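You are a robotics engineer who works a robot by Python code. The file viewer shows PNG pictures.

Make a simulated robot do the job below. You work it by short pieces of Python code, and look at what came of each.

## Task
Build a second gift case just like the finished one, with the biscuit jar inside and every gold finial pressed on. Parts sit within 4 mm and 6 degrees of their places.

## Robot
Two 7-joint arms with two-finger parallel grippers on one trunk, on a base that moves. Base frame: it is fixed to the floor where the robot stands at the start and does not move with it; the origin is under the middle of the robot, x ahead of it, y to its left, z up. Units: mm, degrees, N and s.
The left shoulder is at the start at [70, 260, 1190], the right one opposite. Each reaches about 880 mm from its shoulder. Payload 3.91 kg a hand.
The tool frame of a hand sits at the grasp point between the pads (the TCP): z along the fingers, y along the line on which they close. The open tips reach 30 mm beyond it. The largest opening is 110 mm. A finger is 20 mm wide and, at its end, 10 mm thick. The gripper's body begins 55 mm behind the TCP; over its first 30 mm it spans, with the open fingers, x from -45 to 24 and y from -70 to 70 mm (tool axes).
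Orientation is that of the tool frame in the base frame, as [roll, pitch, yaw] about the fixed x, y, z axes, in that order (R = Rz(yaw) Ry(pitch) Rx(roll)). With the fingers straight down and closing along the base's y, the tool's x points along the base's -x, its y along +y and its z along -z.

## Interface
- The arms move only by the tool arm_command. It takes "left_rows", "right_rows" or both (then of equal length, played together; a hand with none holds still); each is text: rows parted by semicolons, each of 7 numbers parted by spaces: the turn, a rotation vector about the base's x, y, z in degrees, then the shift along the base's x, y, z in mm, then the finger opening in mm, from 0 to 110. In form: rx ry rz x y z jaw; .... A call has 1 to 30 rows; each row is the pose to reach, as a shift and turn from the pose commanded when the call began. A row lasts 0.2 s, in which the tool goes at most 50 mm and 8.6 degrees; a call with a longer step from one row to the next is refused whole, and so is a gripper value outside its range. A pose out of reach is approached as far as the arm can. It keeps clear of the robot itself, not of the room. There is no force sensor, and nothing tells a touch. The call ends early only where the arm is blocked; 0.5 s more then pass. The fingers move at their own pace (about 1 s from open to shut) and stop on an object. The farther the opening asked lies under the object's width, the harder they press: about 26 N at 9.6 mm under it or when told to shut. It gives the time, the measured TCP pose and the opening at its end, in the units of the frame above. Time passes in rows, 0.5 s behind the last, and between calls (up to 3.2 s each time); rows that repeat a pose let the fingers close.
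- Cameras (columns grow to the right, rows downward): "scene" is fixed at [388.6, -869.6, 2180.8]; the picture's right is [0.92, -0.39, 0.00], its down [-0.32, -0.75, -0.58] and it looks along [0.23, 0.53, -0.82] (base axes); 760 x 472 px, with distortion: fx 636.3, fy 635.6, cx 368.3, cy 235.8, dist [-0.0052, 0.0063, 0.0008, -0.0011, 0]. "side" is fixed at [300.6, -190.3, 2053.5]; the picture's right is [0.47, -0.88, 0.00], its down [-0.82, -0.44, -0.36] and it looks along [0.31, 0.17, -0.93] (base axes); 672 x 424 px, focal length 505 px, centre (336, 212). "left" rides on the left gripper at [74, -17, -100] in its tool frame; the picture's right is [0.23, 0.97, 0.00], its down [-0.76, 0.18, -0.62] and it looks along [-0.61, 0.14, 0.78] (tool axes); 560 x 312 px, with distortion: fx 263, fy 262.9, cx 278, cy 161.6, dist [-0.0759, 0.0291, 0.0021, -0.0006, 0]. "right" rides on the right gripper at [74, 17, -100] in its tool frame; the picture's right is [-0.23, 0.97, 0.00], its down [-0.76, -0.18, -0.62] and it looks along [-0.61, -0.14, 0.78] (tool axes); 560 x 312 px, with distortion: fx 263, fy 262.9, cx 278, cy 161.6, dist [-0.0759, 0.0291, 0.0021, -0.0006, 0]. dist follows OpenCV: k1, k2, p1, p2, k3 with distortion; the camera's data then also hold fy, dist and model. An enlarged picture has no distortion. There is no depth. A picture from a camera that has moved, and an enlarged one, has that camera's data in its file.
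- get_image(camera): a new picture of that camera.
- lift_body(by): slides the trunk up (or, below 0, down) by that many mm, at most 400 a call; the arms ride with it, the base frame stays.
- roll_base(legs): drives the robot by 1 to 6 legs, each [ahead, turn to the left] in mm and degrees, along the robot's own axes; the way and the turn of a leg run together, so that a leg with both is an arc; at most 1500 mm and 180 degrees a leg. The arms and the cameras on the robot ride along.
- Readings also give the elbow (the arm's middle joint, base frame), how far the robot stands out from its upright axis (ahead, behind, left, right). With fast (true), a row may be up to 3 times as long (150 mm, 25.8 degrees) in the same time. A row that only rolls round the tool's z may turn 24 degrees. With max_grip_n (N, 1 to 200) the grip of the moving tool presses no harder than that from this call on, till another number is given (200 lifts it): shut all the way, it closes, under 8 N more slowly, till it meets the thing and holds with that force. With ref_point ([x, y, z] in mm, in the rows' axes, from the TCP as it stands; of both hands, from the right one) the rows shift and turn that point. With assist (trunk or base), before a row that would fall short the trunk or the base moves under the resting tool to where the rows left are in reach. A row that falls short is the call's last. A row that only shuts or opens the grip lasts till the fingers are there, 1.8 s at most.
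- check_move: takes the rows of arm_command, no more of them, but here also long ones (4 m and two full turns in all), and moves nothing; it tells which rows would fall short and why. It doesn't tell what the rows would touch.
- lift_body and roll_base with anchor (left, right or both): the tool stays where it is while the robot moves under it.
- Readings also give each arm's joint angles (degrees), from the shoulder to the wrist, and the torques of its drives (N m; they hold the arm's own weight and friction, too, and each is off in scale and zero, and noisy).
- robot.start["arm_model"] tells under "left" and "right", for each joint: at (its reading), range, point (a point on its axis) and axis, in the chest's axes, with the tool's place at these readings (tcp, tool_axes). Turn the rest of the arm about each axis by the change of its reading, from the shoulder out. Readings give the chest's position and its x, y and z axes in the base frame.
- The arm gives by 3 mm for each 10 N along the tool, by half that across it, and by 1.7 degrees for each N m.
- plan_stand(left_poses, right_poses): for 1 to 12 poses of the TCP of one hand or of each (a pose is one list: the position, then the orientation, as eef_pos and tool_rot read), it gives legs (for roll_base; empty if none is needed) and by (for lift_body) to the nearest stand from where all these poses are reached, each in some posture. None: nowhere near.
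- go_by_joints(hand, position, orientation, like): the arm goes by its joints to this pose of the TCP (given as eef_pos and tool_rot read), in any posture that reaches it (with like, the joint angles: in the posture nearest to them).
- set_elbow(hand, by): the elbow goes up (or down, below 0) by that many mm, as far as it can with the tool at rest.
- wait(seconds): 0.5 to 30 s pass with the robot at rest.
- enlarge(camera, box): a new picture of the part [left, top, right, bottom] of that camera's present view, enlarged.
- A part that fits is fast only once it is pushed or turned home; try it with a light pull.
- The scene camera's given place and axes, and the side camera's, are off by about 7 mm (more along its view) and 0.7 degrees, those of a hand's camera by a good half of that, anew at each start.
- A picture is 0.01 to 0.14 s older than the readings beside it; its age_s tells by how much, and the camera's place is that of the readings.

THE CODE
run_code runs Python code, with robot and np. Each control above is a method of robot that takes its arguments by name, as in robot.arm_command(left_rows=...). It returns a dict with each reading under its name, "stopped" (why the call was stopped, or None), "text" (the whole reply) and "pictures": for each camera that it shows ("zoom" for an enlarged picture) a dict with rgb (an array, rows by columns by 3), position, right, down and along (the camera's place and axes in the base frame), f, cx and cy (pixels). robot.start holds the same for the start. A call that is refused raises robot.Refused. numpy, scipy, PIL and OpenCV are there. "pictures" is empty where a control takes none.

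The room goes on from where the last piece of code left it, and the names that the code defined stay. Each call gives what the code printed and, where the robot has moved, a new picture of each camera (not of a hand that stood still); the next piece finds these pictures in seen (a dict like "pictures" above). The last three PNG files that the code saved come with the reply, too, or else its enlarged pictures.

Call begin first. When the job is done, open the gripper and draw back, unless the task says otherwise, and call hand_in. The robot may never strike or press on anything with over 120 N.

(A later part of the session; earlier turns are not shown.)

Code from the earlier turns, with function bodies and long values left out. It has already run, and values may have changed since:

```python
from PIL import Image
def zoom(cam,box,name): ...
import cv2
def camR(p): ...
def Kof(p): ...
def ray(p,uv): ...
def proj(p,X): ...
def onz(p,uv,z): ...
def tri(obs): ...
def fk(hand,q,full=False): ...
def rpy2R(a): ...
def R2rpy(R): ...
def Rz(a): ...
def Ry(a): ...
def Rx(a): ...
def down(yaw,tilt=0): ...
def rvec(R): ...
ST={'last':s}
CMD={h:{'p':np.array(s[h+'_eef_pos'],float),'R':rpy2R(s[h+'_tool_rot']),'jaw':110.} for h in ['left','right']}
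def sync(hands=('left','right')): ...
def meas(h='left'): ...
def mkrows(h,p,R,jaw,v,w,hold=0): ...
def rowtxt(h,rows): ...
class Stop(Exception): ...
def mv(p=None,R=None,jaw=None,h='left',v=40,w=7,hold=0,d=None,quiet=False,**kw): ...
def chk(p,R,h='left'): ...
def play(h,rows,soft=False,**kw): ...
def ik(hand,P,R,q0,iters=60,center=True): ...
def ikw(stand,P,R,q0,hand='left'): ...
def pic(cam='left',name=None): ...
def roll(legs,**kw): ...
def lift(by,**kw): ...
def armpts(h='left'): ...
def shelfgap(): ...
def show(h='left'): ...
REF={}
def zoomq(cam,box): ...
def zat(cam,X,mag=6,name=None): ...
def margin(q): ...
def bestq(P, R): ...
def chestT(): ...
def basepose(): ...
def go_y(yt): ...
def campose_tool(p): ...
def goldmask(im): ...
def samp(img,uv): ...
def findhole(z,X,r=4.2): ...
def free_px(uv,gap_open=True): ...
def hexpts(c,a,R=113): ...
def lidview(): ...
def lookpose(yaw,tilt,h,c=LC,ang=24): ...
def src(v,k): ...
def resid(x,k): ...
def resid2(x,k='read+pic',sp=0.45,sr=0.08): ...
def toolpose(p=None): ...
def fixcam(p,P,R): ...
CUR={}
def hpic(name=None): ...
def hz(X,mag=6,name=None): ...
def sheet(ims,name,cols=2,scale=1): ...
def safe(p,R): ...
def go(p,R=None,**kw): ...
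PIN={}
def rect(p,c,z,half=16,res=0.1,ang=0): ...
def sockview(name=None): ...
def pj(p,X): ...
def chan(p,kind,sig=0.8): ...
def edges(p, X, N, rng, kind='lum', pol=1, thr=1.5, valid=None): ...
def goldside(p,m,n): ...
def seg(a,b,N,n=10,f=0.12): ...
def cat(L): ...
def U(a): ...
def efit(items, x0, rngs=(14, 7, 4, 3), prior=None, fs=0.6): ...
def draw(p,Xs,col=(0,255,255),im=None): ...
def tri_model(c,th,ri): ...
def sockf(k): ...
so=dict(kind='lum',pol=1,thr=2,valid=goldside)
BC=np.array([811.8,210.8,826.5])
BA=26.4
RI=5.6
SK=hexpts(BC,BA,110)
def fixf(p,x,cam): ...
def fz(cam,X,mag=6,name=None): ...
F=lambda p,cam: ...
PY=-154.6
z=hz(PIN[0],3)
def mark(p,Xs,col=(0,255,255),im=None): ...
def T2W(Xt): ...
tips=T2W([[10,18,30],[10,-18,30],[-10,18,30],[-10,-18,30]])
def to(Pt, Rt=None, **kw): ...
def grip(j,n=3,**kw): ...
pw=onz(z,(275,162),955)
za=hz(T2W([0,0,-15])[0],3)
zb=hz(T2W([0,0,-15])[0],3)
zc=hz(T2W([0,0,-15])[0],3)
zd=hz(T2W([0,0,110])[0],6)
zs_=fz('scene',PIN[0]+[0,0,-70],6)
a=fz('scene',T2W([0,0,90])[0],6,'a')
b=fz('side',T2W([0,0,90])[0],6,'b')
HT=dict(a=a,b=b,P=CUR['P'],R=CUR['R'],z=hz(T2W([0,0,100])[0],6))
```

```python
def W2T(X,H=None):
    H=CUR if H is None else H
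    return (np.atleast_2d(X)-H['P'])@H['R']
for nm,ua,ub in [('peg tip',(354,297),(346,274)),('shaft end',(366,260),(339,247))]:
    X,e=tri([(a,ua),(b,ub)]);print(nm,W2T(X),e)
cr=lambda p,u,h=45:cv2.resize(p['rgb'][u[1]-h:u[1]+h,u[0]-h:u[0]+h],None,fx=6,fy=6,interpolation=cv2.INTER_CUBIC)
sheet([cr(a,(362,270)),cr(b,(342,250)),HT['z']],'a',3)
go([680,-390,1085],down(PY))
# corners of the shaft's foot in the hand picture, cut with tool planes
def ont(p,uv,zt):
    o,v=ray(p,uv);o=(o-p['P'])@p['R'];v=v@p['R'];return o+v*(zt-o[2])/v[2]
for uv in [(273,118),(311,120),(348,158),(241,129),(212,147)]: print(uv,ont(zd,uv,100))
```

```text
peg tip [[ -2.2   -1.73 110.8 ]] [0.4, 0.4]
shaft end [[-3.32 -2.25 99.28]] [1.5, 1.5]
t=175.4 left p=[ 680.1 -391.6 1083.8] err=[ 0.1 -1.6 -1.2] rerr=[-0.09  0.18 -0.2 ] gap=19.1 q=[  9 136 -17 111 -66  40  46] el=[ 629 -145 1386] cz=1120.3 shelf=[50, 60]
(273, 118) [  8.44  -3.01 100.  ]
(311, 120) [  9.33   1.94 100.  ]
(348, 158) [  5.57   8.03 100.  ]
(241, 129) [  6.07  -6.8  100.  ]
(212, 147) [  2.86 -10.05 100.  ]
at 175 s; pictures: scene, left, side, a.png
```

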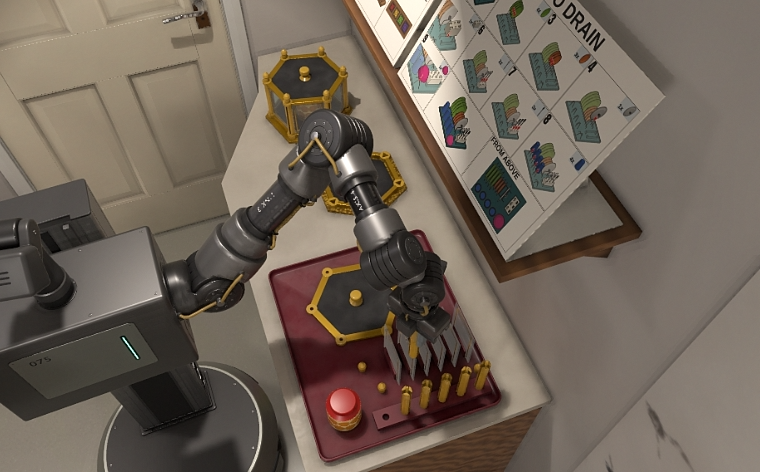

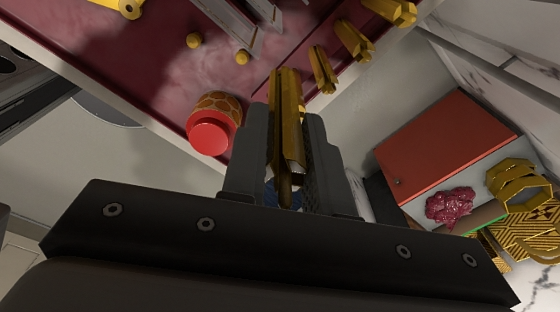

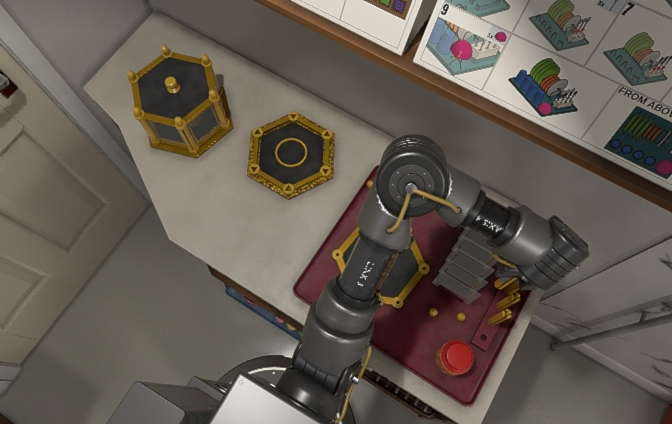

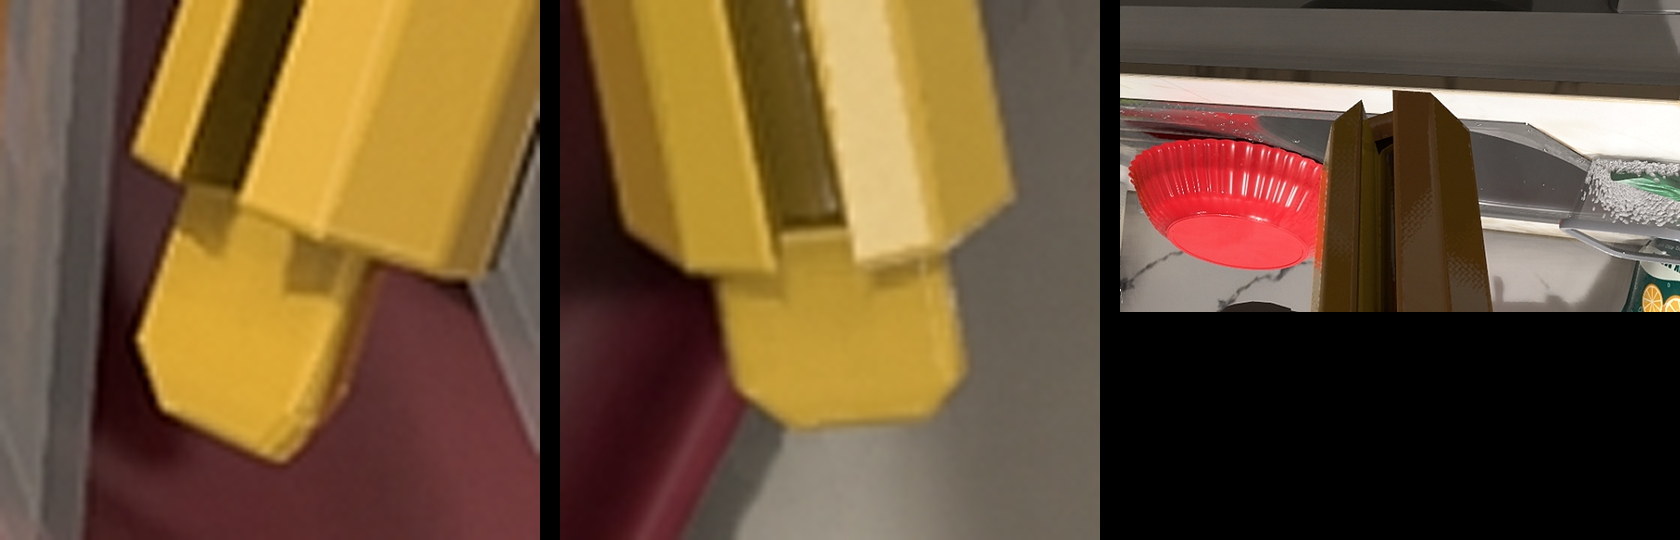

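```python
RP=10.5;GH=2.25
def lobe_pts(lam):
    g0=lam-60;g1=lam+60;rg=RP-GH*np.tan(np.radians(20))
    return [rg*U(g0)+GH*U(g0+90),RP*U(lam-20),RP*U(lam+20),rg*U(g1)-GH*U(g1+90)]
def foot_model(x,zf=100):
    # tool frame: x,y of foot centre, lobe angle
    c=np.array([x[0],x[1],zf]);A=[c+p for p in lobe_pts(x[2])];B=[c+p for p in lobe_pts(x[2]-120)]
    ez=np.array([0,0,1.]);L=[seg(A[0],A[1],-ez,6,.2),seg(A[1],A[2],-ez,8,.15),seg(B[2],B[3],-ez,6,.2)]
    L+=[seg(A[3]-ez*3,A[3]-ez*45,np.array([0,-1.,0]),10,.02),seg(B[2]-ez*3,B[2]-ez*45,np.array([0,1.,0]),10,.02)]
    return cat(L)
def tool2w(f,p):
    def g(x):
        X,T,N=f(x);return X@p['R'].T+p['P'],T@p['R'].T,N@p['R'].T
    return g
def inhand_post(zf=100):
    hpic();z=hz(T2W([0,0,zf-12])[0],6)
    f=tool2w(lambda x:foot_model(x,zf),z)
    x,info=efit([(z,f,dict(kind='gold',pol=1,thr=1.5))],[0,0,30],rngs=(22,8,4,3),prior=lambda x:[(x[2]-30)/3])
    print('in hand',x,info);return x,draw(z,f(x)[0])
def fix_on_base(ks,rng=(12,6,3)):
    p=hpic();its=[];zs=[]
    for k in ks:
        uv=proj(p,SK[k])[0]
        if not free_px(uv) or uv[1]<6: continue
        z=hz(SK[k],6);its.append((z,(lambda k:lambda x:tri_model(SK[k]+x,BA+60*k,RI))(k),so));zs.append(z)
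    x,info=efit(its,[0,0,0],rngs=rng,prior=lambda x:np.array(x)/[3,3,0.35])
    print('base seen off by',x,info)
    ims=[draw(z,it[1](x)[0]) for z,it in zip(zs,its)]
    CUR['P']=CUR['P']-x;CUR['p']=fixcam(CUR['p'],CUR['P'],CUR['R'])
    return x,ims
go([720,-370,1085],down(-124))
go_y(450)
go([800,215,1000],down(-63.6),hold=1)
IH,im1=inhand_post()
k=0;Rk=down(-63.6)
def post_tcp(k,h,Rk): return SK[k]+[0,0,h]-Rk@np.array([IH[0],IH[1],100])
go(post_tcp(k,50,Rk),Rk,hold=2)
x,ims=fix_on_base(range(6))
print(CUR['P']-post_tcp(k,50,Rk),rvec(CUR['R']@Rk.T))
sheet([im1]+ims,'a',2)
```

```text
t=176.8 left p=[ 719.8 -369.9 1083.8] err=[-0.2  0.1 -1.2] rerr=[-0.06 -0.08 -0.2 ] gap=19.1 q=[ 12 133 -22 106 -71  39  66] el=[ 642 -131 1374] cz=1120.4 shelf=[41, 45]
roll [130.7, 453.1, -92.7] None [444.0, 284.0, 688.0, 477.0]
t=182.9 left p=[799.8 215.4 999.2] err=[-0.2  0.4 -0.8] rerr=[-0.   -0.22 -0.1 ] gap=19.1 q=[ 27 128 -47 106 -67  28 118] el=[ 695  432 1325] cz=1120.5 shelf=[33, 53]
in hand [-0.73  0.05 28.25] {'n': 37, 'tot': 40, 'med': 0.5, 'inl': 25}
t=184.4 left p=[909.4 262.8 977.4] err=[-0.56  2.46  0.9 ] rerr=[-0.05 -0.36 -0.1 ] gap=19.1 q=[ 23 124 -59  82 -63  34  96] el=[ 716  415 1299] cz=1120.7 shelf=[39, 59]
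base seen off by [ 0.7  -0.5  -0.35] {'n': 85, 'tot': 90, 'med': 0.29, 'inl': 82}
[-1.32  2.5   1.11] [-0.04 -0.31 -0.04]
at 184 s; pictures: scene, right, left, side, a.png
```

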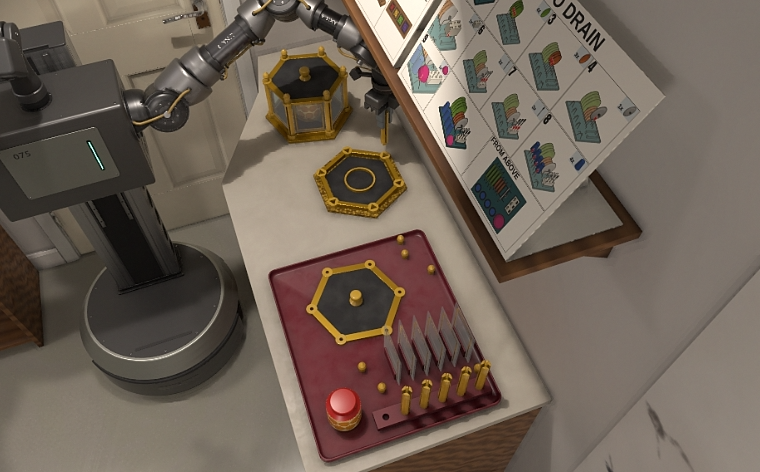

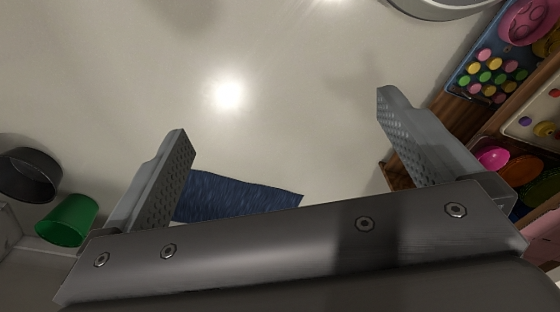

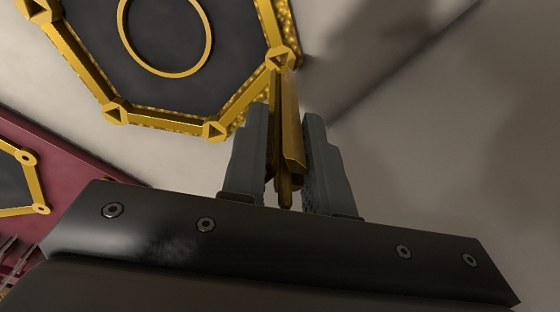

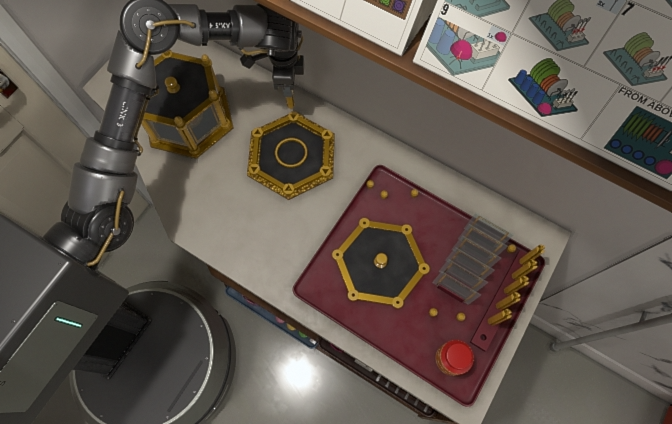

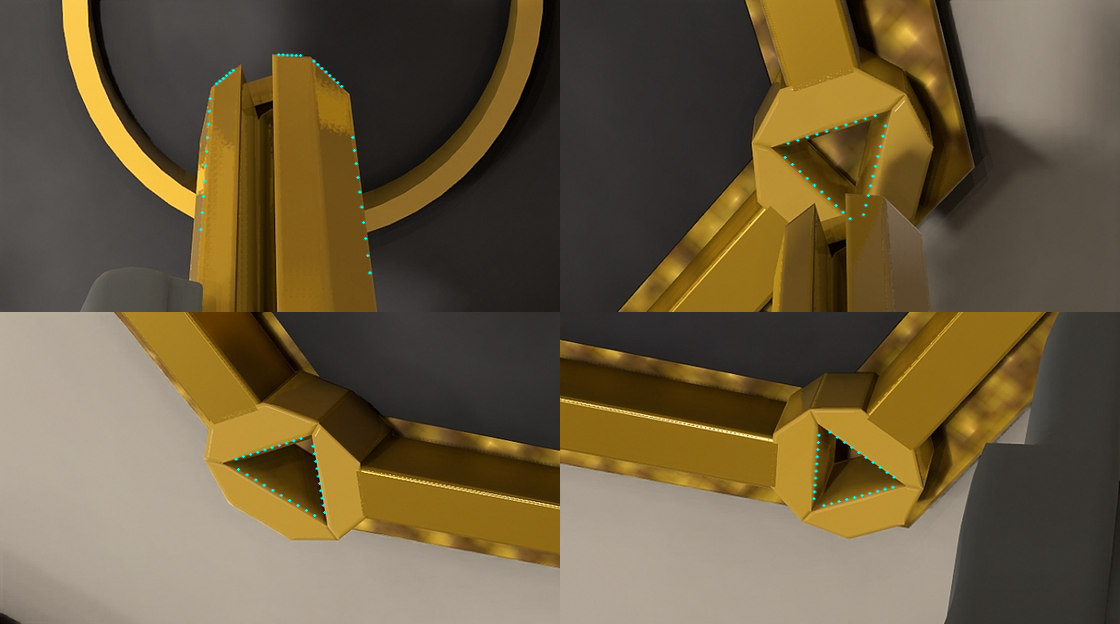

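```python
def foot_model(x,zf=100):
    c=np.array([x[0],x[1],zf]);A=[c+p for p in lobe_pts(x[2])];B=[c+p for p in lobe_pts(x[2]-120)]
    ez=np.array([0,0,1.]);L=[seg(A[0],A[1],-ez,6,.2),seg(A[1],A[2],-ez,8,.15),seg(B[2],B[3],-ez,6,.2)]
    L+=[seg(A[3]-ez*8,A[3]-ez*35,np.array([0,-1.,0]),8,.02),seg(B[1]-ez*8,B[1]-ez*35,np.array([0,1.,0]),8,.02)]
    return cat(L)
IH=np.array([-0.9,0.05,30])
to(post_tcp(k,17,Rk),Rk,v=12,hold=2)
x,ims=fix_on_base([0,4,5],rng=(8,4,3))
print(CUR['P']-post_tcp(k,17,Rk),rvec(CUR['R']@Rk.T))
def crop(p,X,h=60,sc=4,im=None):
    u=np.round(pj(p,X)[0]).astype(int);im=p['rgb'] if im is None else im
    M=np.array([[sc,0,-sc*(u[0]-h)],[0,sc,-sc*(u[1]-h)]],float)
    return cv2.warpAffine(im,M,(2*h*sc,2*h*sc),flags=cv2.INTER_CUBIC)
def fixedcrops(X,h=60,sc=4):
    return [crop(fz(c,X,6),X,h,sc) for c in('scene','side')]
sheet([ims[0]]+fixedcrops(SK[k]+[0,0,8]),'a',3)
```

```text
t=186.2 left p=[911.  260.9 941.6] err=[-0.2   2.91 -0.79] rerr=[ 0.14  0.   -0.14] gap=19.1 q=[ 25 120 -62  81 -61  32  96] el=[ 726  407 1278] cz=1119.9 shelf=[54, 74]
base seen off by [-0.62 -0.3  -0.65] {'n': 67, 'tot': 90, 'med': 0.37, 'inl': 55}
[ 2.37  0.51 -1.17] [ 0.19  0.34 -0.11]
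at 186 s; pictures: scene, left, side, a.png
```

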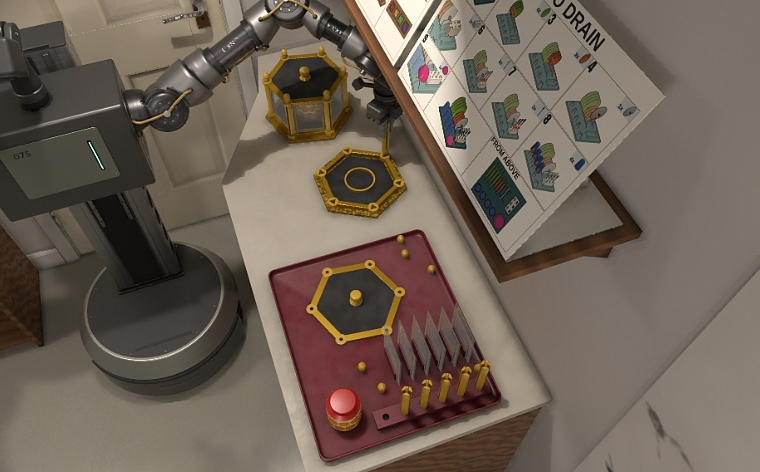

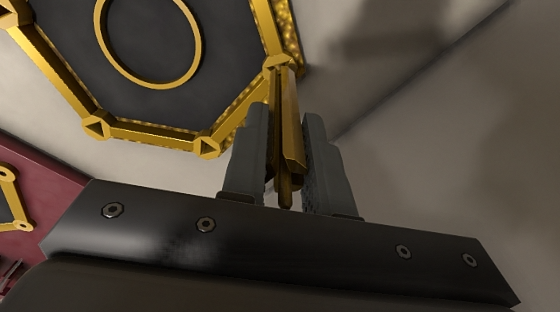

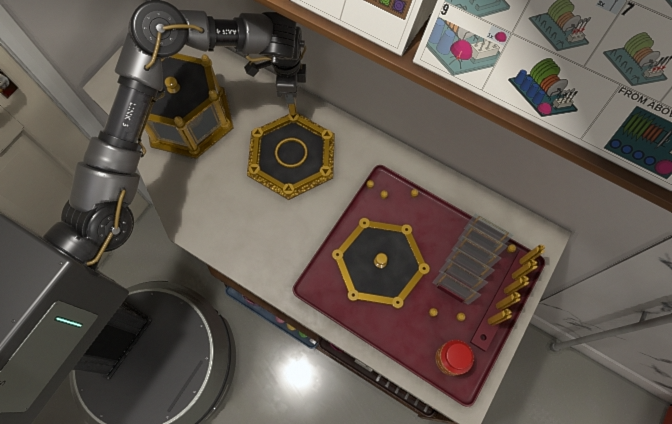

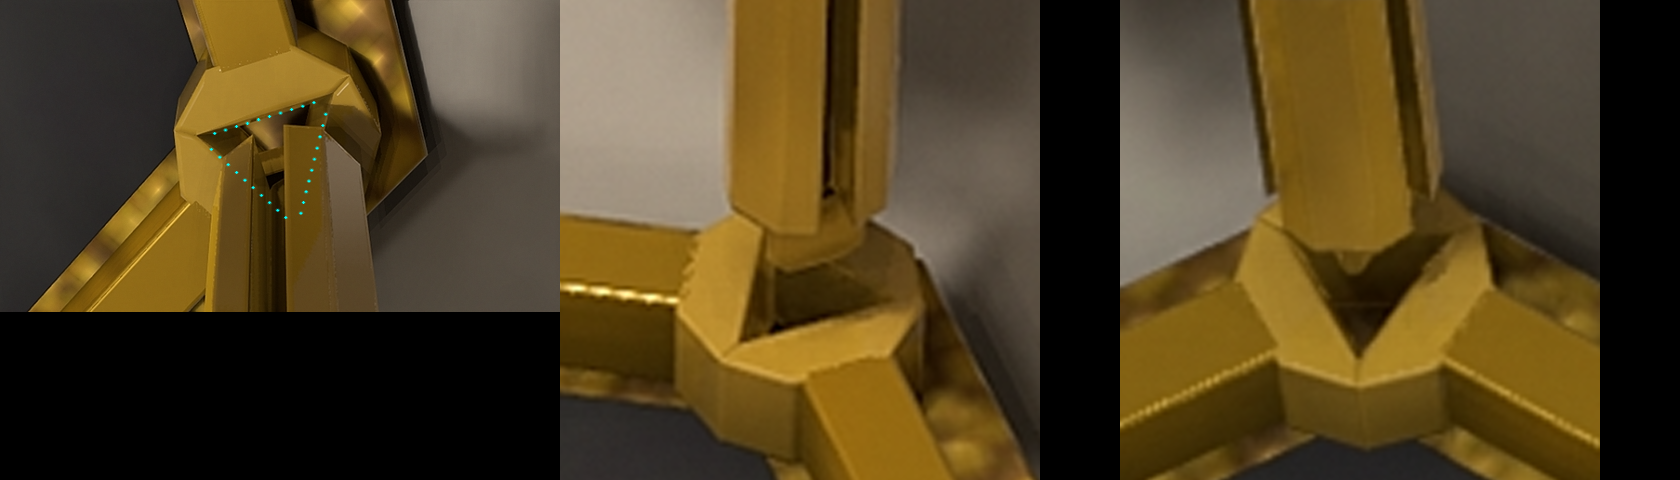

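```python
def foot_err(k,h): return T2W([IH[0],IH[1],106])[0]-(SK[k]+[0,0,h-6])
def trim(k,h,ks,tol=0.45,n=4):
    for i in range(n):
        e=foot_err(k,h);print('foot err',e)
        if np.hypot(*e[:2])<tol: return True
        mv(d=[-e[0],-e[1],0],hold=2,quiet=True)
        x,ims=fix_on_base(ks,rng=(8,4,3))
    print('foot err',foot_err(k,h));return np.hypot(*foot_err(k,h)[:2])<0.8
ok=trim(k,17,[0,4,5])
if ok:
    for dz in (-6,-5,-5):
        mv(d=[0,0,dz],v=2.5,hold=1)
    hpic();print('foot height',T2W([0,0,100])[0]-SK[k])
    sheet([hz(SK[k],6),hz(T2W([0,0,-15])[0],3)]+fixedcrops(SK[k]+[0,0,8]),'a',2)
```

```text
foot err [ 1.74  0.85 -1.17]
base seen off by [-0.26 -0.64 -1.  ] {'n': 67, 'tot': 90, 'med': 0.17, 'inl': 67}
foot err [-0.23 -1.21 -0.9 ]
base seen off by [ 0.36  0.04 -0.57] {'n': 71, 'tot': 90, 'med': 0.12, 'inl': 58}
foot err [-0.44  0.62 -0.96]
base seen off by [-0.06 -1.31 -1.53] {'n': 71, 'tot': 90, 'med': 0.27, 'inl': 63}
foot err [ 0.5   0.06 -1.08]
base seen off by [-0.5  -0.68 -0.95] {'n': 70, 'tot': 90, 'med': 0.32, 'inl': 62}
foot err [ 0.67  0.18 -0.31]
t=189.9 left p=[909.2 259.2 936.1] err=[-0.44  1.52 -0.29] rerr=[ 0.23  0.05 -0.04] gap=19.1 q=[ 26 120 -62  82 -61  31  97] el=[ 728  407 1277] cz=1119.9 shelf=[56, 76]
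t=190.7 left p=[909.7 259.2 930.7] err=[ 0.06  1.52 -0.69] rerr=[ 0.14  0.   -0.04] gap=19.1 q=[ 26 119 -62  82 -61  31  97] el=[ 728  408 1269] cz=1119.9 shelf=[58, 78]
t=191.4 left p=[910.4 259.  925.7] err=[ 0.76  1.32 -0.69] rerr=[ 0.14  0.   -0.14] gap=19.1 q=[ 26 119 -63  82 -60  30  97] el=[ 730  409 1269] cz=1119.9 shelf=[61, 81]
foot height [ 0.15 -0.35 -0.96]
at 191 s; pictures: scene, left, side, a.png
```

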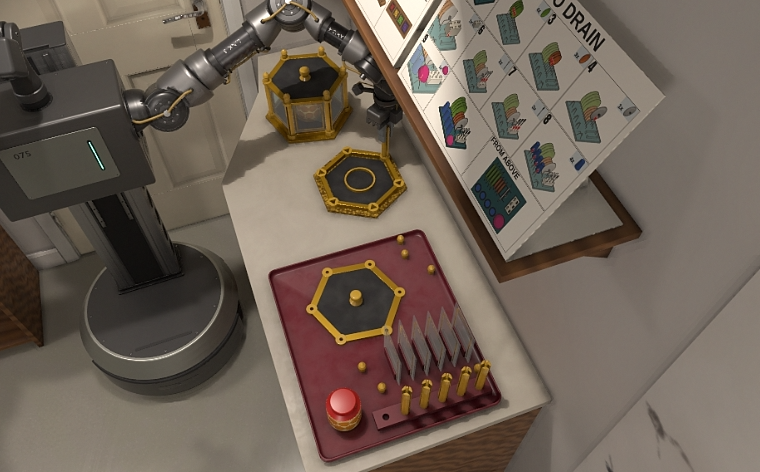

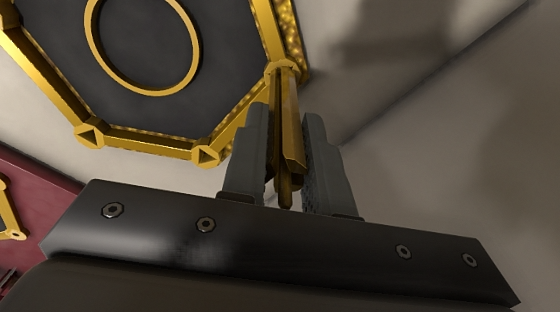

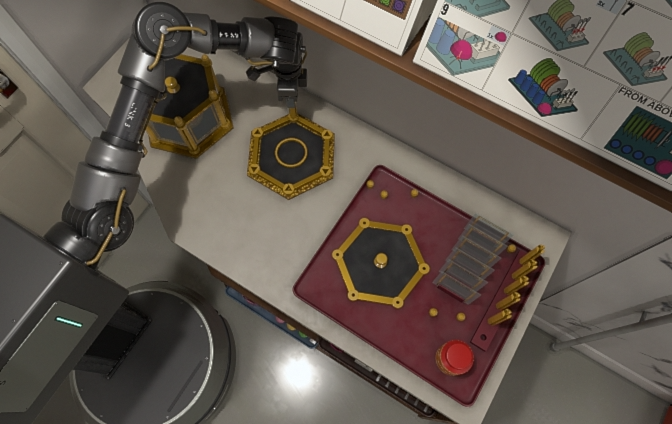

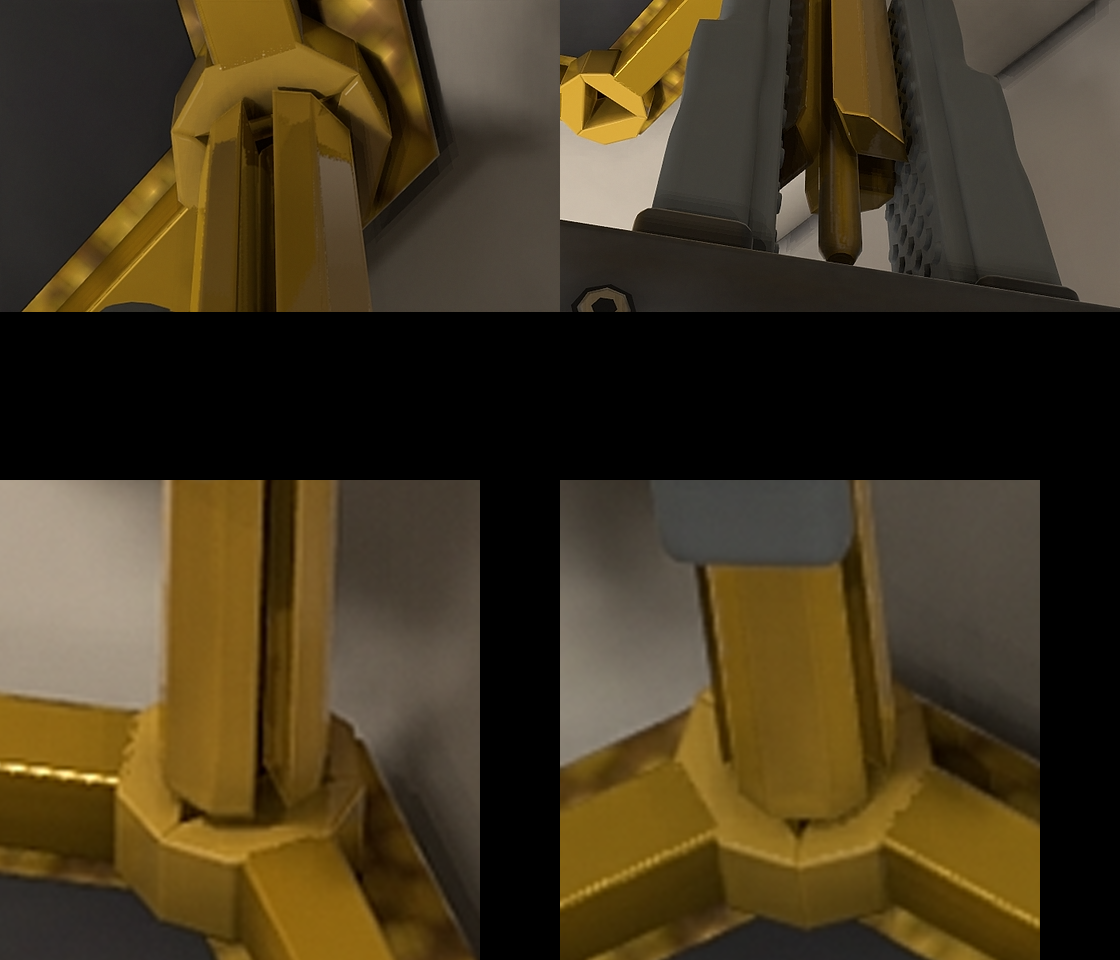

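```python
def tq(): return np.array(ST['last']['left_joint torques'])
def force(t0):
    r=ST['last'];P,R,pts,axs=fk('left',r['left_joint angles'],True);A,c=chestT()
    J=np.cross(axs,P-pts)/1000
    f=np.linalg.lstsq(J[:6],(tq()-t0)[:6],rcond=None)[0]
    return -(A@f)
t0=tq()
for dz in (-3,-3,-3):
    mv(d=[0,0,dz],v=1.5,hold=1);print('   F on hand',force(t0))
hpic();A_=[hz(SK[k],6),hz(T2W([0,0,-15])[0],3)]+fixedcrops(SK[k]+[0,0,8],39)
sheet(A_,'a',2)
```

```text
t=192.1 left p=[910.  259.7 923.3] err=[ 0.36  2.02 -0.09] rerr=[ 0.14  0.   -0.04] gap=19.1 q=[ 26 118 -63  82 -60  30  98] el=[ 731  408 1268] cz=1119.9 shelf=[62, 82]
   F on hand [ 1.49  0.97 -0.25]
t=193.1 left p=[909.4 259.8 924.3] err=[-0.24  2.12  3.91] rerr=[-0.26 -0.31 -0.24] gap=19.1 q=[ 27 119 -64  82 -60  30  98] el=[ 730  412 1265] cz=1120.7 shelf=[61, 81]
   F on hand [ 2.34 -0.34  4.43]
t=193.8 left p=[909.  259.7 924.3] err=[-0.64  2.02  6.91] rerr=[-0.4  -0.49  0.06] gap=19.1 q=[ 27 119 -64  82 -60  29  98] el=[ 729  412 1266] cz=1121.2 shelf=[60, 80]
   F on hand [ 3.02 -1.1   7.82]
at 194 s; pictures: scene, side, a.png
```

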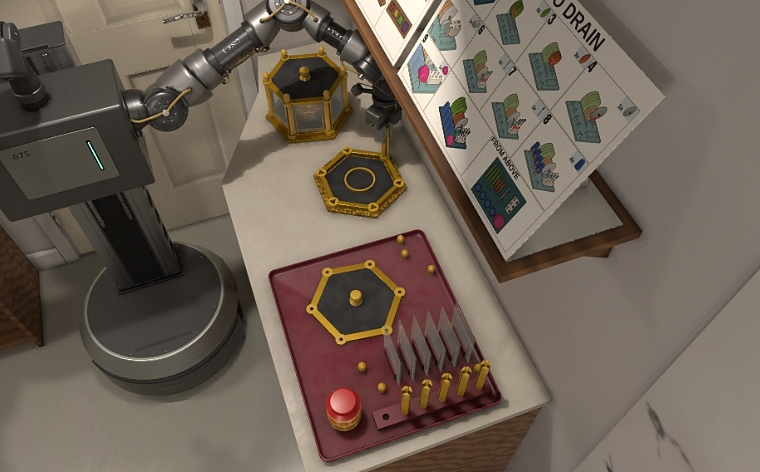

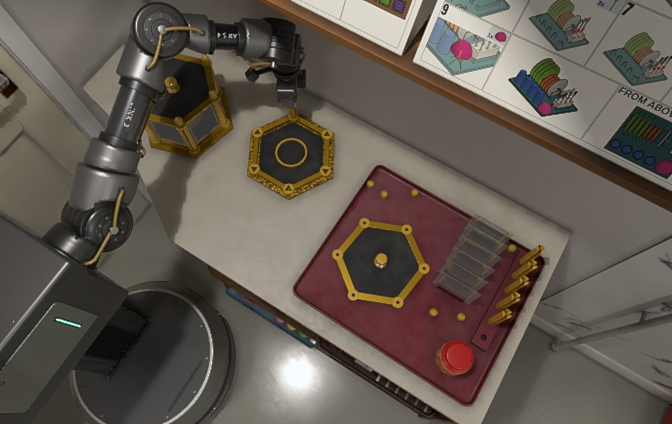

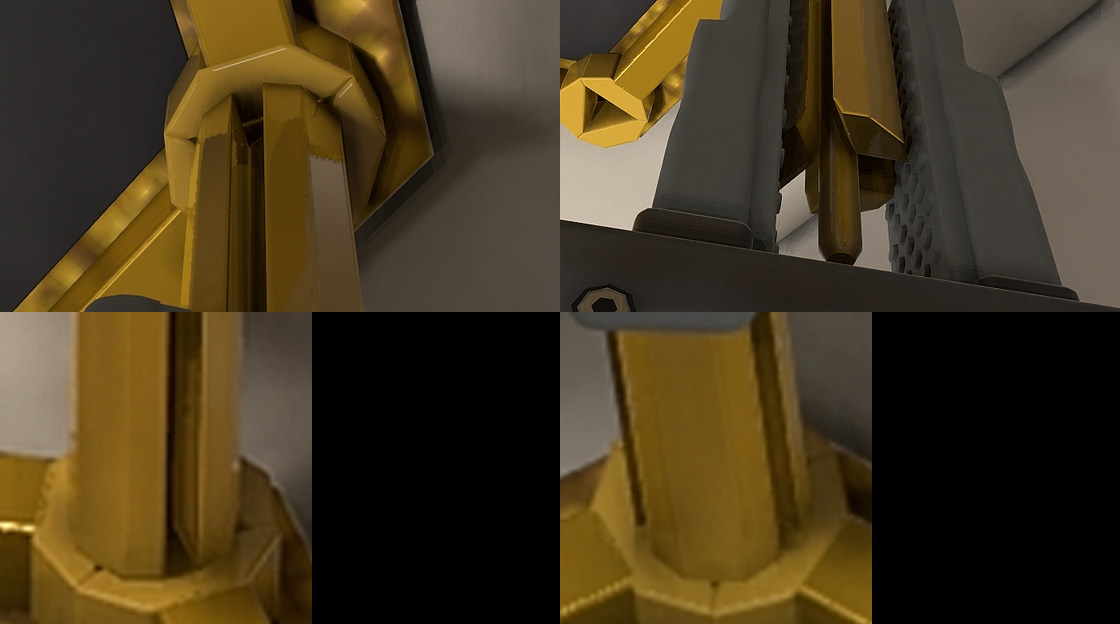

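```python
for dz in (-3,-3):
    mv(d=[0,0,dz],v=1.5,hold=1);print('   F on hand',force(t0))
for dz in (12,3,3):
    mv(d=[0,0,dz],v=3,hold=1);print('   F on hand',force(t0))
hpic();A_=[hz(SK[k],6),hz(T2W([0,0,-15])[0],3)]+fixedcrops(SK[k]+[0,0,8],39)
sheet(A_,'a',2)
```

```text
t=194.5 left p=[908.8 259.8 924.1] err=[-0.84  2.12  9.71] rerr=[-0.35 -0.58 -0.04] gap=19.1 q=[ 28 119 -64  82 -60  29  98] el=[ 729  412 1266] cz=1120.0 shelf=[62, 82]
   F on hand [ 4.92 -1.63 14.53]
t=195.2 left p=[908.9 259.8 924.1] err=[-0.74  2.12 12.71] rerr=[-0.4  -0.49  0.06] gap=19.1 q=[ 27 118 -64  82 -60  29  98] el=[ 730  412 1266] cz=1121.1 shelf=[62, 82]
   F on hand [ 3.23 -0.82 17.62]
t=196.3 left p=[909.8 259.2 924.5] err=[0.16 1.52 1.11] rerr=[-0.31 -0.22 -0.14] gap=19.1 q=[ 27 119 -64  82 -60  30  98] el=[ 728  411 1267] cz=1119.6 shelf=[61, 81]
   F on hand [1.04 0.   2.18]
t=197.1 left p=[909.  259.2 925.7] err=[-0.64  1.52 -0.69] rerr=[-0.26 -0.31 -0.14] gap=19.1 q=[ 27 119 -63  82 -60  30  98] el=[ 728  412 1269] cz=1119.8 shelf=[60, 80]
   F on hand [ 1.88 -0.55 -0.46]
t=197.5 left p=[909.8 259.5 929.2] err=[ 0.16  1.82 -0.19] rerr=[-0.35 -0.35 -0.14] gap=19.1 q=[ 27 119 -63  82 -60  30  98] el=[ 726  411 1270] cz=1119.8 shelf=[59, 79]
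   F on hand [ 3.23 -0.85 -1.81]
at 198 s; pictures: scene, left, side, a.png
```

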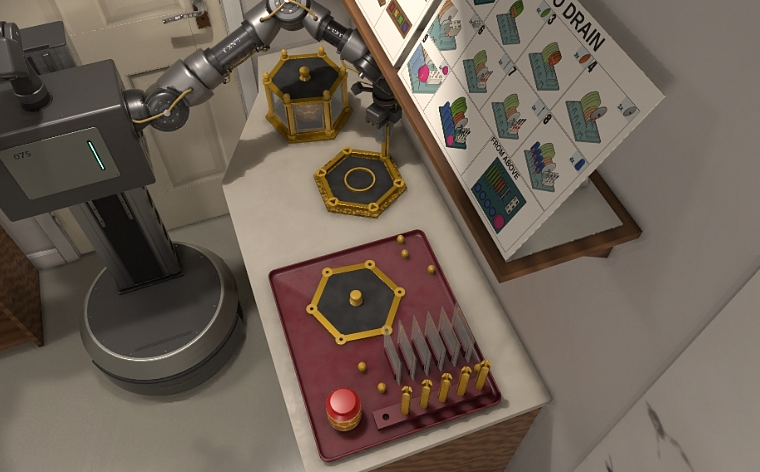

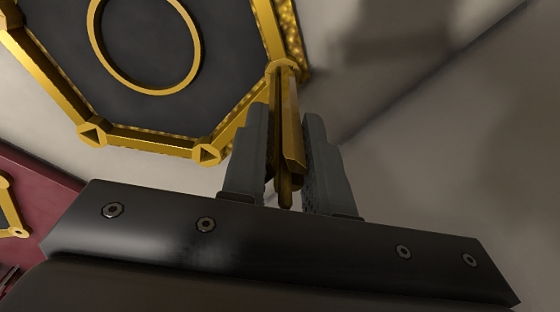

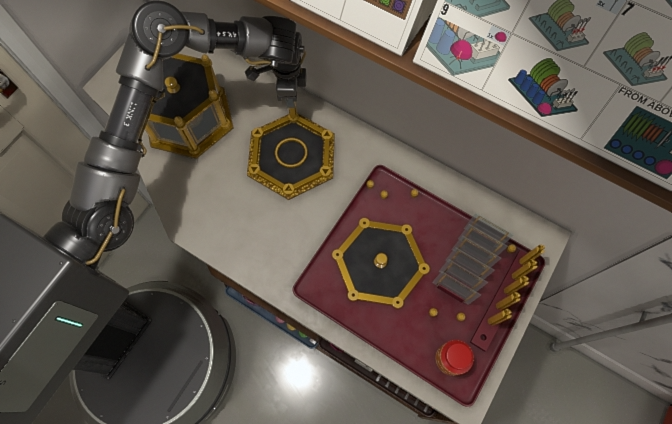

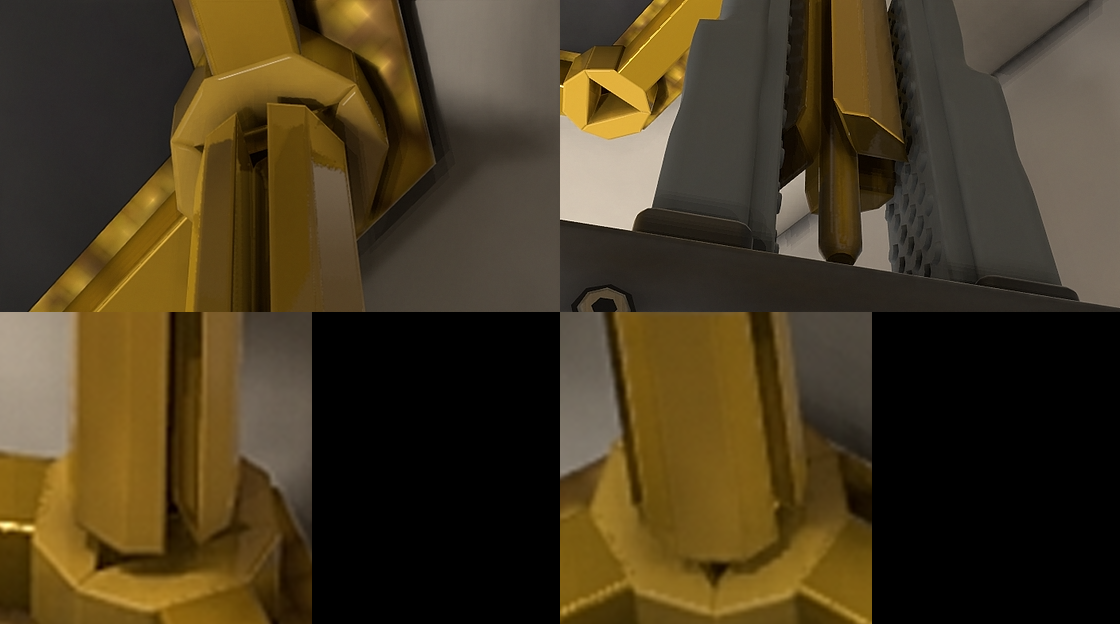

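```python
mv(d=[0,0,-8],v=3,hold=1)
for dz in (-8,-4,-4):
    mv(d=[0,0,dz],v=2,hold=2);print('   F on hand',force(t0))
for dz in (18,5):
    mv(d=[0,0,dz],v=3,hold=1);print('   F on hand',force(t0))
hpic();A_=[hz(SK[k],6),hz(T2W([0,0,-15])[0],3)]+fixedcrops(SK[k]+[0,0,8],39)
sheet(A_,'a',2)
```

```text
t=198.4 left p=[909.8 259.2 924.7] err=[0.16 1.52 3.31] rerr=[-0.17 -0.26 -0.04] gap=19.1 q=[ 27 119 -64  82 -60  30  98] el=[ 729  409 1266] cz=1120.0 shelf=[62, 82]
t=199.7 left p=[909.6 259.3 924.7] err=[-0.04  1.62 11.31] rerr=[-0.31 -0.44 -0.04] gap=19.1 q=[ 27 118 -64  82 -60  30  98] el=[ 733  410 1266] cz=1120.8 shelf=[61, 81]
   F on hand [ 1.67 -0.86 14.34]
t=200.6 left p=[909.3 259.4 924.6] err=[-0.34  1.72 15.21] rerr=[-0.26 -0.53  0.06] gap=19.1 q=[ 27 118 -64  82 -60  29  98] el=[ 731  412 1264] cz=1119.5 shelf=[64, 84]
   F on hand [ 3.96 -0.13 19.65]
t=201.5 left p=[909.6 259.8 922.8] err=[-0.04  2.12 17.41] rerr=[-0.49 -0.76  0.16] gap=19.2 q=[ 28 118 -64  82 -60  29  98] el=[ 731  412 1265] cz=1121.7 shelf=[62, 82]
   F on hand [ 4.9  -0.82 25.86]
t=203.0 left p=[909.7 259.8 922.5] err=[ 0.06  2.12 -0.89] rerr=[-0.53 -0.22 -0.14] gap=18.9 q=[ 28 119 -64  82 -60  29  98] el=[ 728  415 1266] cz=1119.9 shelf=[62, 82]
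   F on hand [ 2.5  -2.5  -1.15]
t=203.8 left p=[909.7 260.9 929. ] err=[0.06 3.22 0.61] rerr=[-0.13 -0.35 -0.04] gap=18.9 q=[ 26 120 -64  83 -59  30  98] el=[ 727  411 1270] cz=1119.9 shelf=[58, 78]
   F on hand [ 3.06 -0.86 -1.32]
at 204 s; pictures: scene, side, a.png
```

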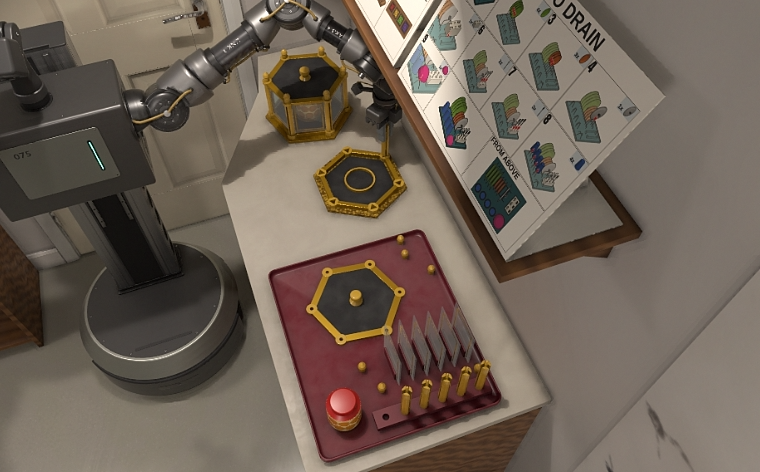

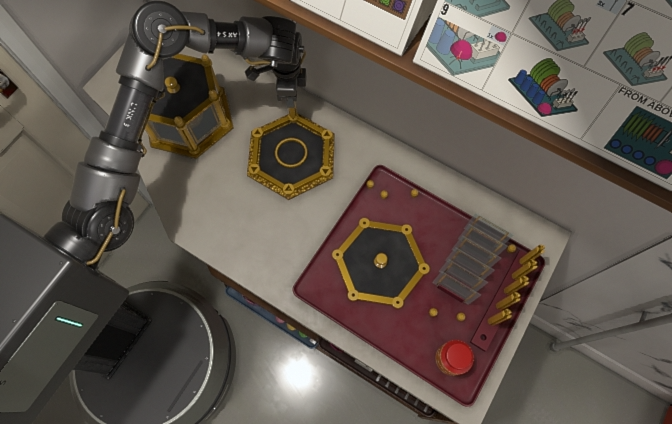

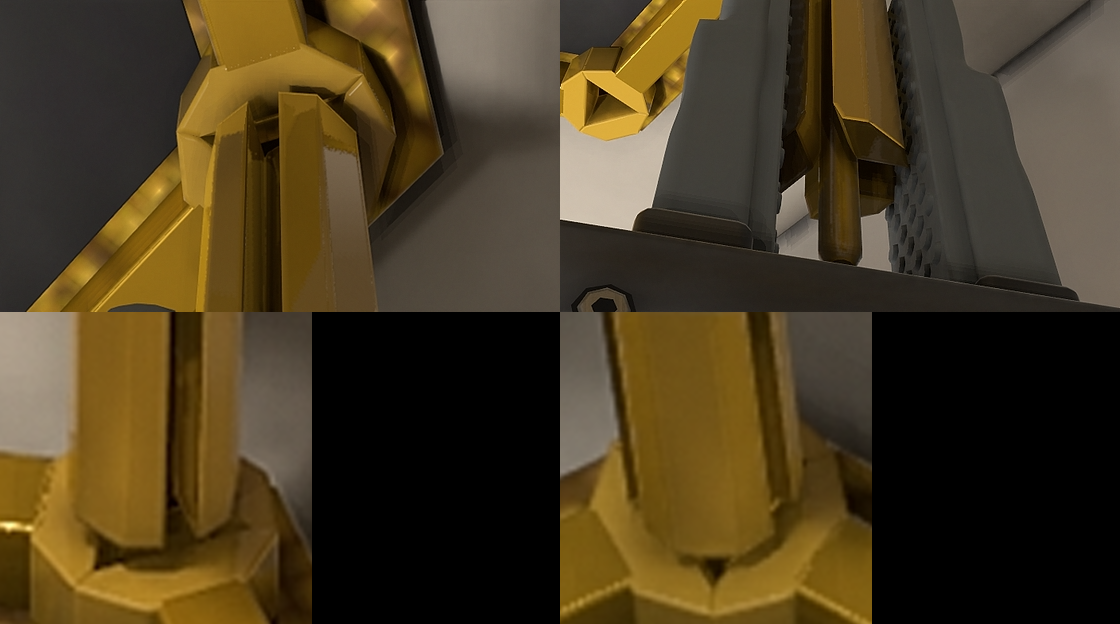

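```python
ZF=97.;IH=np.array([-0.4,0.05,30])
def foot_err(k,h): return T2W([IH[0],IH[1],ZF+3])[0]-(SK[k]+[0,0,h-3])
x,ims=fix_on_base([4,5],rng=(10,4,3));print(foot_err(k,0),rvec(CUR['R']@Rk.T))
trim(k,5,[4,5],tol=0.4,n=3)
mv(d=[0,0,-6.5],v=2,hold=1)
x,ims=fix_on_base([4,5],rng=(10,4,3));print(foot_err(k,0),rvec(CUR['R']@Rk.T))
a0=hz(SK[k],6)
grip(24,2);grip(36,2)
mv(d=[0,0,30],v=10);mv(d=[0,0,50],v=20,hold=1)
hpic();A_=[a0,hz(SK[k]+[0,0,100],4)]+fixedcrops(SK[k]+[0,0,8],39)
sheet(A_,'a',2)
fz('scene',BC+[0,0,50],6,'b')
```

```text
base seen off by [ 0.42  0.2  -0.84] {'n': 60, 'tot': 60, 'med': 0.15, 'inl': 54}
[0.02 0.13 5.65] [-0.1   0.01 -0.04]
foot err [0.02 0.13 0.65]
t=204.8 left p=[911.4 260.4 923.6] err=[1.76 2.72 1.71] rerr=[-0.17 -0.04 -0.04] gap=18.9 q=[ 26 119 -64  82 -59  30  98] el=[ 729  410 1269] cz=1119.9 shelf=[60, 80]
base seen off by [ 0.62 -0.69 -0.57] {'n': 57, 'tot': 60, 'med': 0.17, 'inl': 56}
[0.25 0.07 0.11] [-0.15  0.25 -0.01]
t=205.8 left p=[910.2 259.2 922. ] err=[0.56 1.52 0.11] rerr=[-0.17 -0.04 -0.04] gap=24.1 q=[ 26 119 -64  82 -59  30  98] el=[ 729  412 1266] cz=1119.8 shelf=[60, 80]
t=206.8 left p=[910.4 259.1 921.7] err=[ 0.76  1.42 -0.19] rerr=[-0.17 -0.04 -0.04] gap=36.0 q=[ 26 119 -64  82 -59  30  98] el=[ 728  408 1269] cz=1119.8 shelf=[61, 81]
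t=207.9 left p=[909.6 260.2 951.5] err=[-0.04  2.52 -0.39] rerr=[-0.17 -0.04 -0.04] gap=36.0 q=[ 24 121 -61  82 -61  33  97] el=[ 720  409 1285] cz=1119.8 shelf=[49, 69]
t=209.0 left p=[ 909.1  259.  1002. ] err=[-0.54  1.32  0.11] rerr=[-0.26 -0.08 -0.04] gap=36.0 q=[ 20 125 -56  80 -65  38  94] el=[ 705  405 1313] cz=1119.8 shelf=[33, 52]
at 209 s; pictures: scene, left, side, a.png, b.png
```

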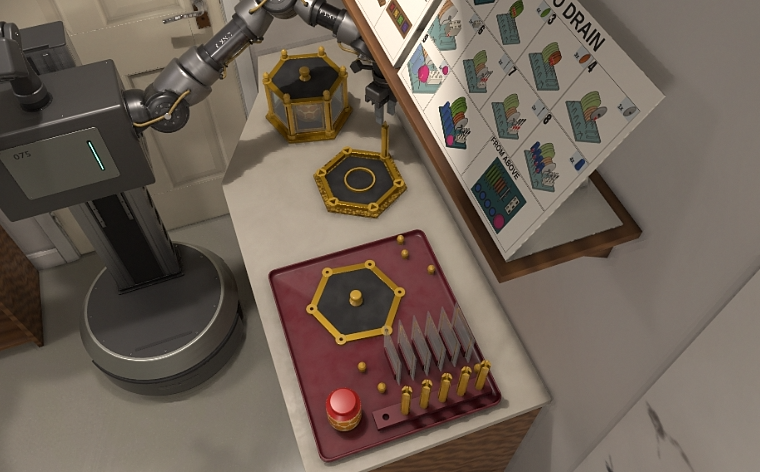

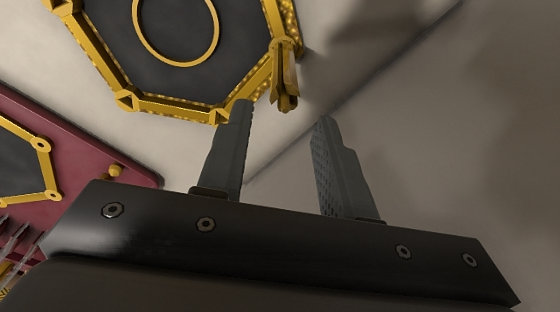

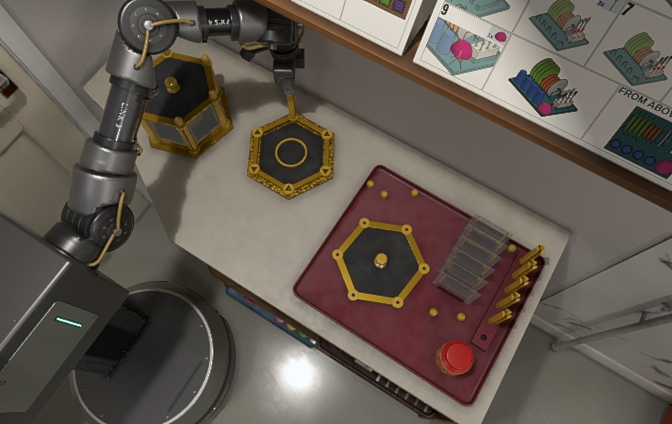

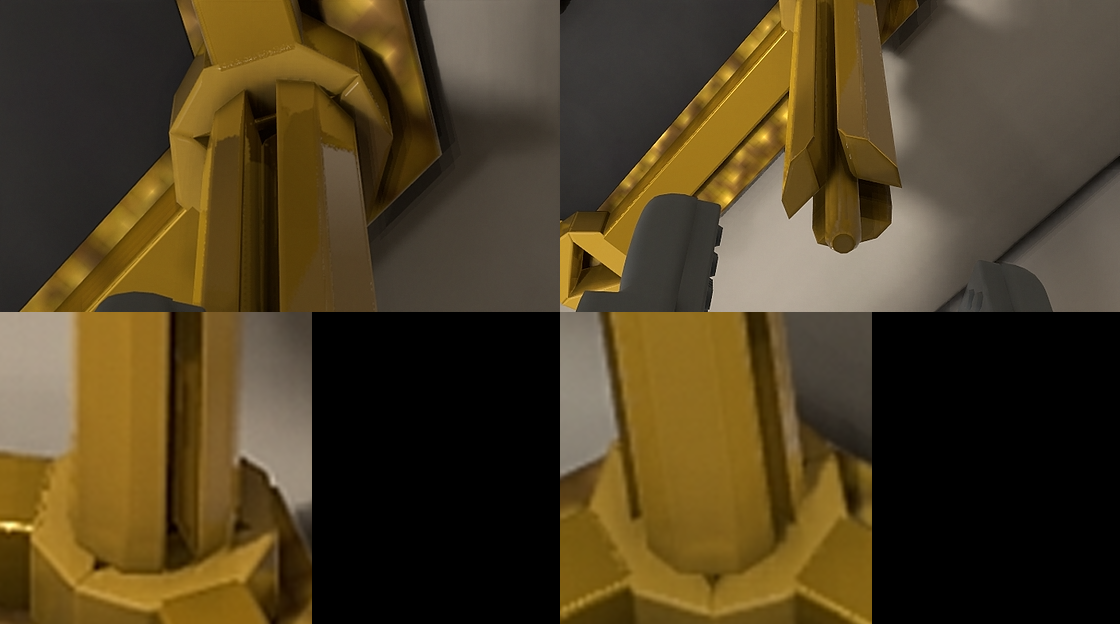

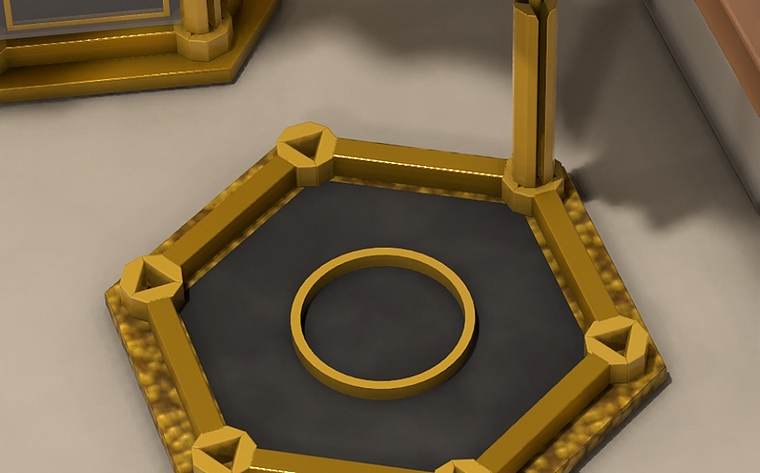

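```python
def pick_post(j,ys=-100):
    c=CMD['left']['p']
    go([c[0],c[1],max(c[2],1040)],quiet=True)
    go([760,basepose()[1]-290,1060],down(-124),quiet=True)
    go_y(ys)
    go([PIN[j][0],PIN[j][1],1030],down(PY),jaw=36,quiet=True)
    mv(d=[0,0,-30],hold=1,v=15,quiet=True)
    hpic();z=hz(PIN[j],5);im0=mark(z,PIN[j])
    to([PIN[j][0],PIN[j][1],960],down(PY),v=15,hold=1,quiet=True)
    hpic();to([PIN[j][0],PIN[j][1],920],v=12,hold=1,quiet=True)
    hpic();print('at grasp',CUR['P']-[PIN[j][0],PIN[j][1],920]);z0=CUR['P'][2]
    za=hz(T2W([0,0,-15])[0],3)
    grip(0,4)
    if not 18<ST['last']['left_finger_gap']<20.3: raise Stop('gap')
    mv(d=[0,0,16],v=4,quiet=True);mv(d=[0,0,150],v=25,hold=1)
    hpic();zc=hz(T2W([0,0,-15])[0],3)
    return 98.5+z0-920,[im0,za,zc]
def inhand_post(zf):
    hpic();z=hz(T2W([0,0,zf-12])[0],6)
    f=tool2w(lambda x:foot_model(x,zf),z)
    x,info=efit([(z,f,dict(kind='gold',pol=1,thr=1.5))],[0,0,30],rngs=(22,8,4,3),prior=lambda x:[(x[2]-30)/3])
    print('in hand',x,info);return x,draw(z,f(x)[0])
def bring_post(k):
    global IH,Rk
    Rk=down(-63.6 if k%2==0 else -123.6)
    go([730,basepose()[1]-290,1085],down(-110),quiet=True)
    go_y(460)
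    go([BC[0],BC[1]-10,1085],Rk,hold=1)
    IH,im=inhand_post(ZF)
    return im
ZF,ims=pick_post(1)
k=1
im=bring_post(k)
sheet(ims+[im],'a',2)
zr=hz(BC+[0,0,-12],4,'b')
```

```text
roll [99.6, -113.5, -92.4] None [441.0, 284.0, 708.0, 477.0]
at grasp [ 0.89 -0.77  1.32]
t=223.2 left p=[ 645.5 -440.6  921.5] err=[-0.44 -1.38 -1.02] rerr=[-0.19  0.12 -0.27] gap=19.3 q=[ -2 123 -23 124 -52  15  60] el=[ 677 -241 1320] cz=1121.0 shelf=[32, 52]
t=226.3 left p=[ 645.8 -440.7 1087. ] err=[-0.14 -1.48 -1.52] rerr=[-0.23  0.21 -0.27] gap=19.3 q=[  9 136 -13 116 -67  40  53] el=[ 626 -190 1389] cz=1121.1 shelf=[51, 69]
roll [125.8, 468.1, -92.6] None [441.0, 284.0, 702.0, 477.0]
t=232.5 left p=[ 810.7  198.3 1082.5] err=[-1.1 -2.5 -2.5] rerr=[ 0.25 -0.17 -0.1 ] gap=19.3 q=[ 12 135 -36  95 -68  42  53] el=[ 662  404 1377] cz=1120.1 shelf=[39, 24]
in hand [-1.57  0.07 29.98] {'n': 32, 'tot': 36, 'med': 0.16, 'inl': 24}
at 233 s; pictures: scene, right, left, side, a.png, b.png
```

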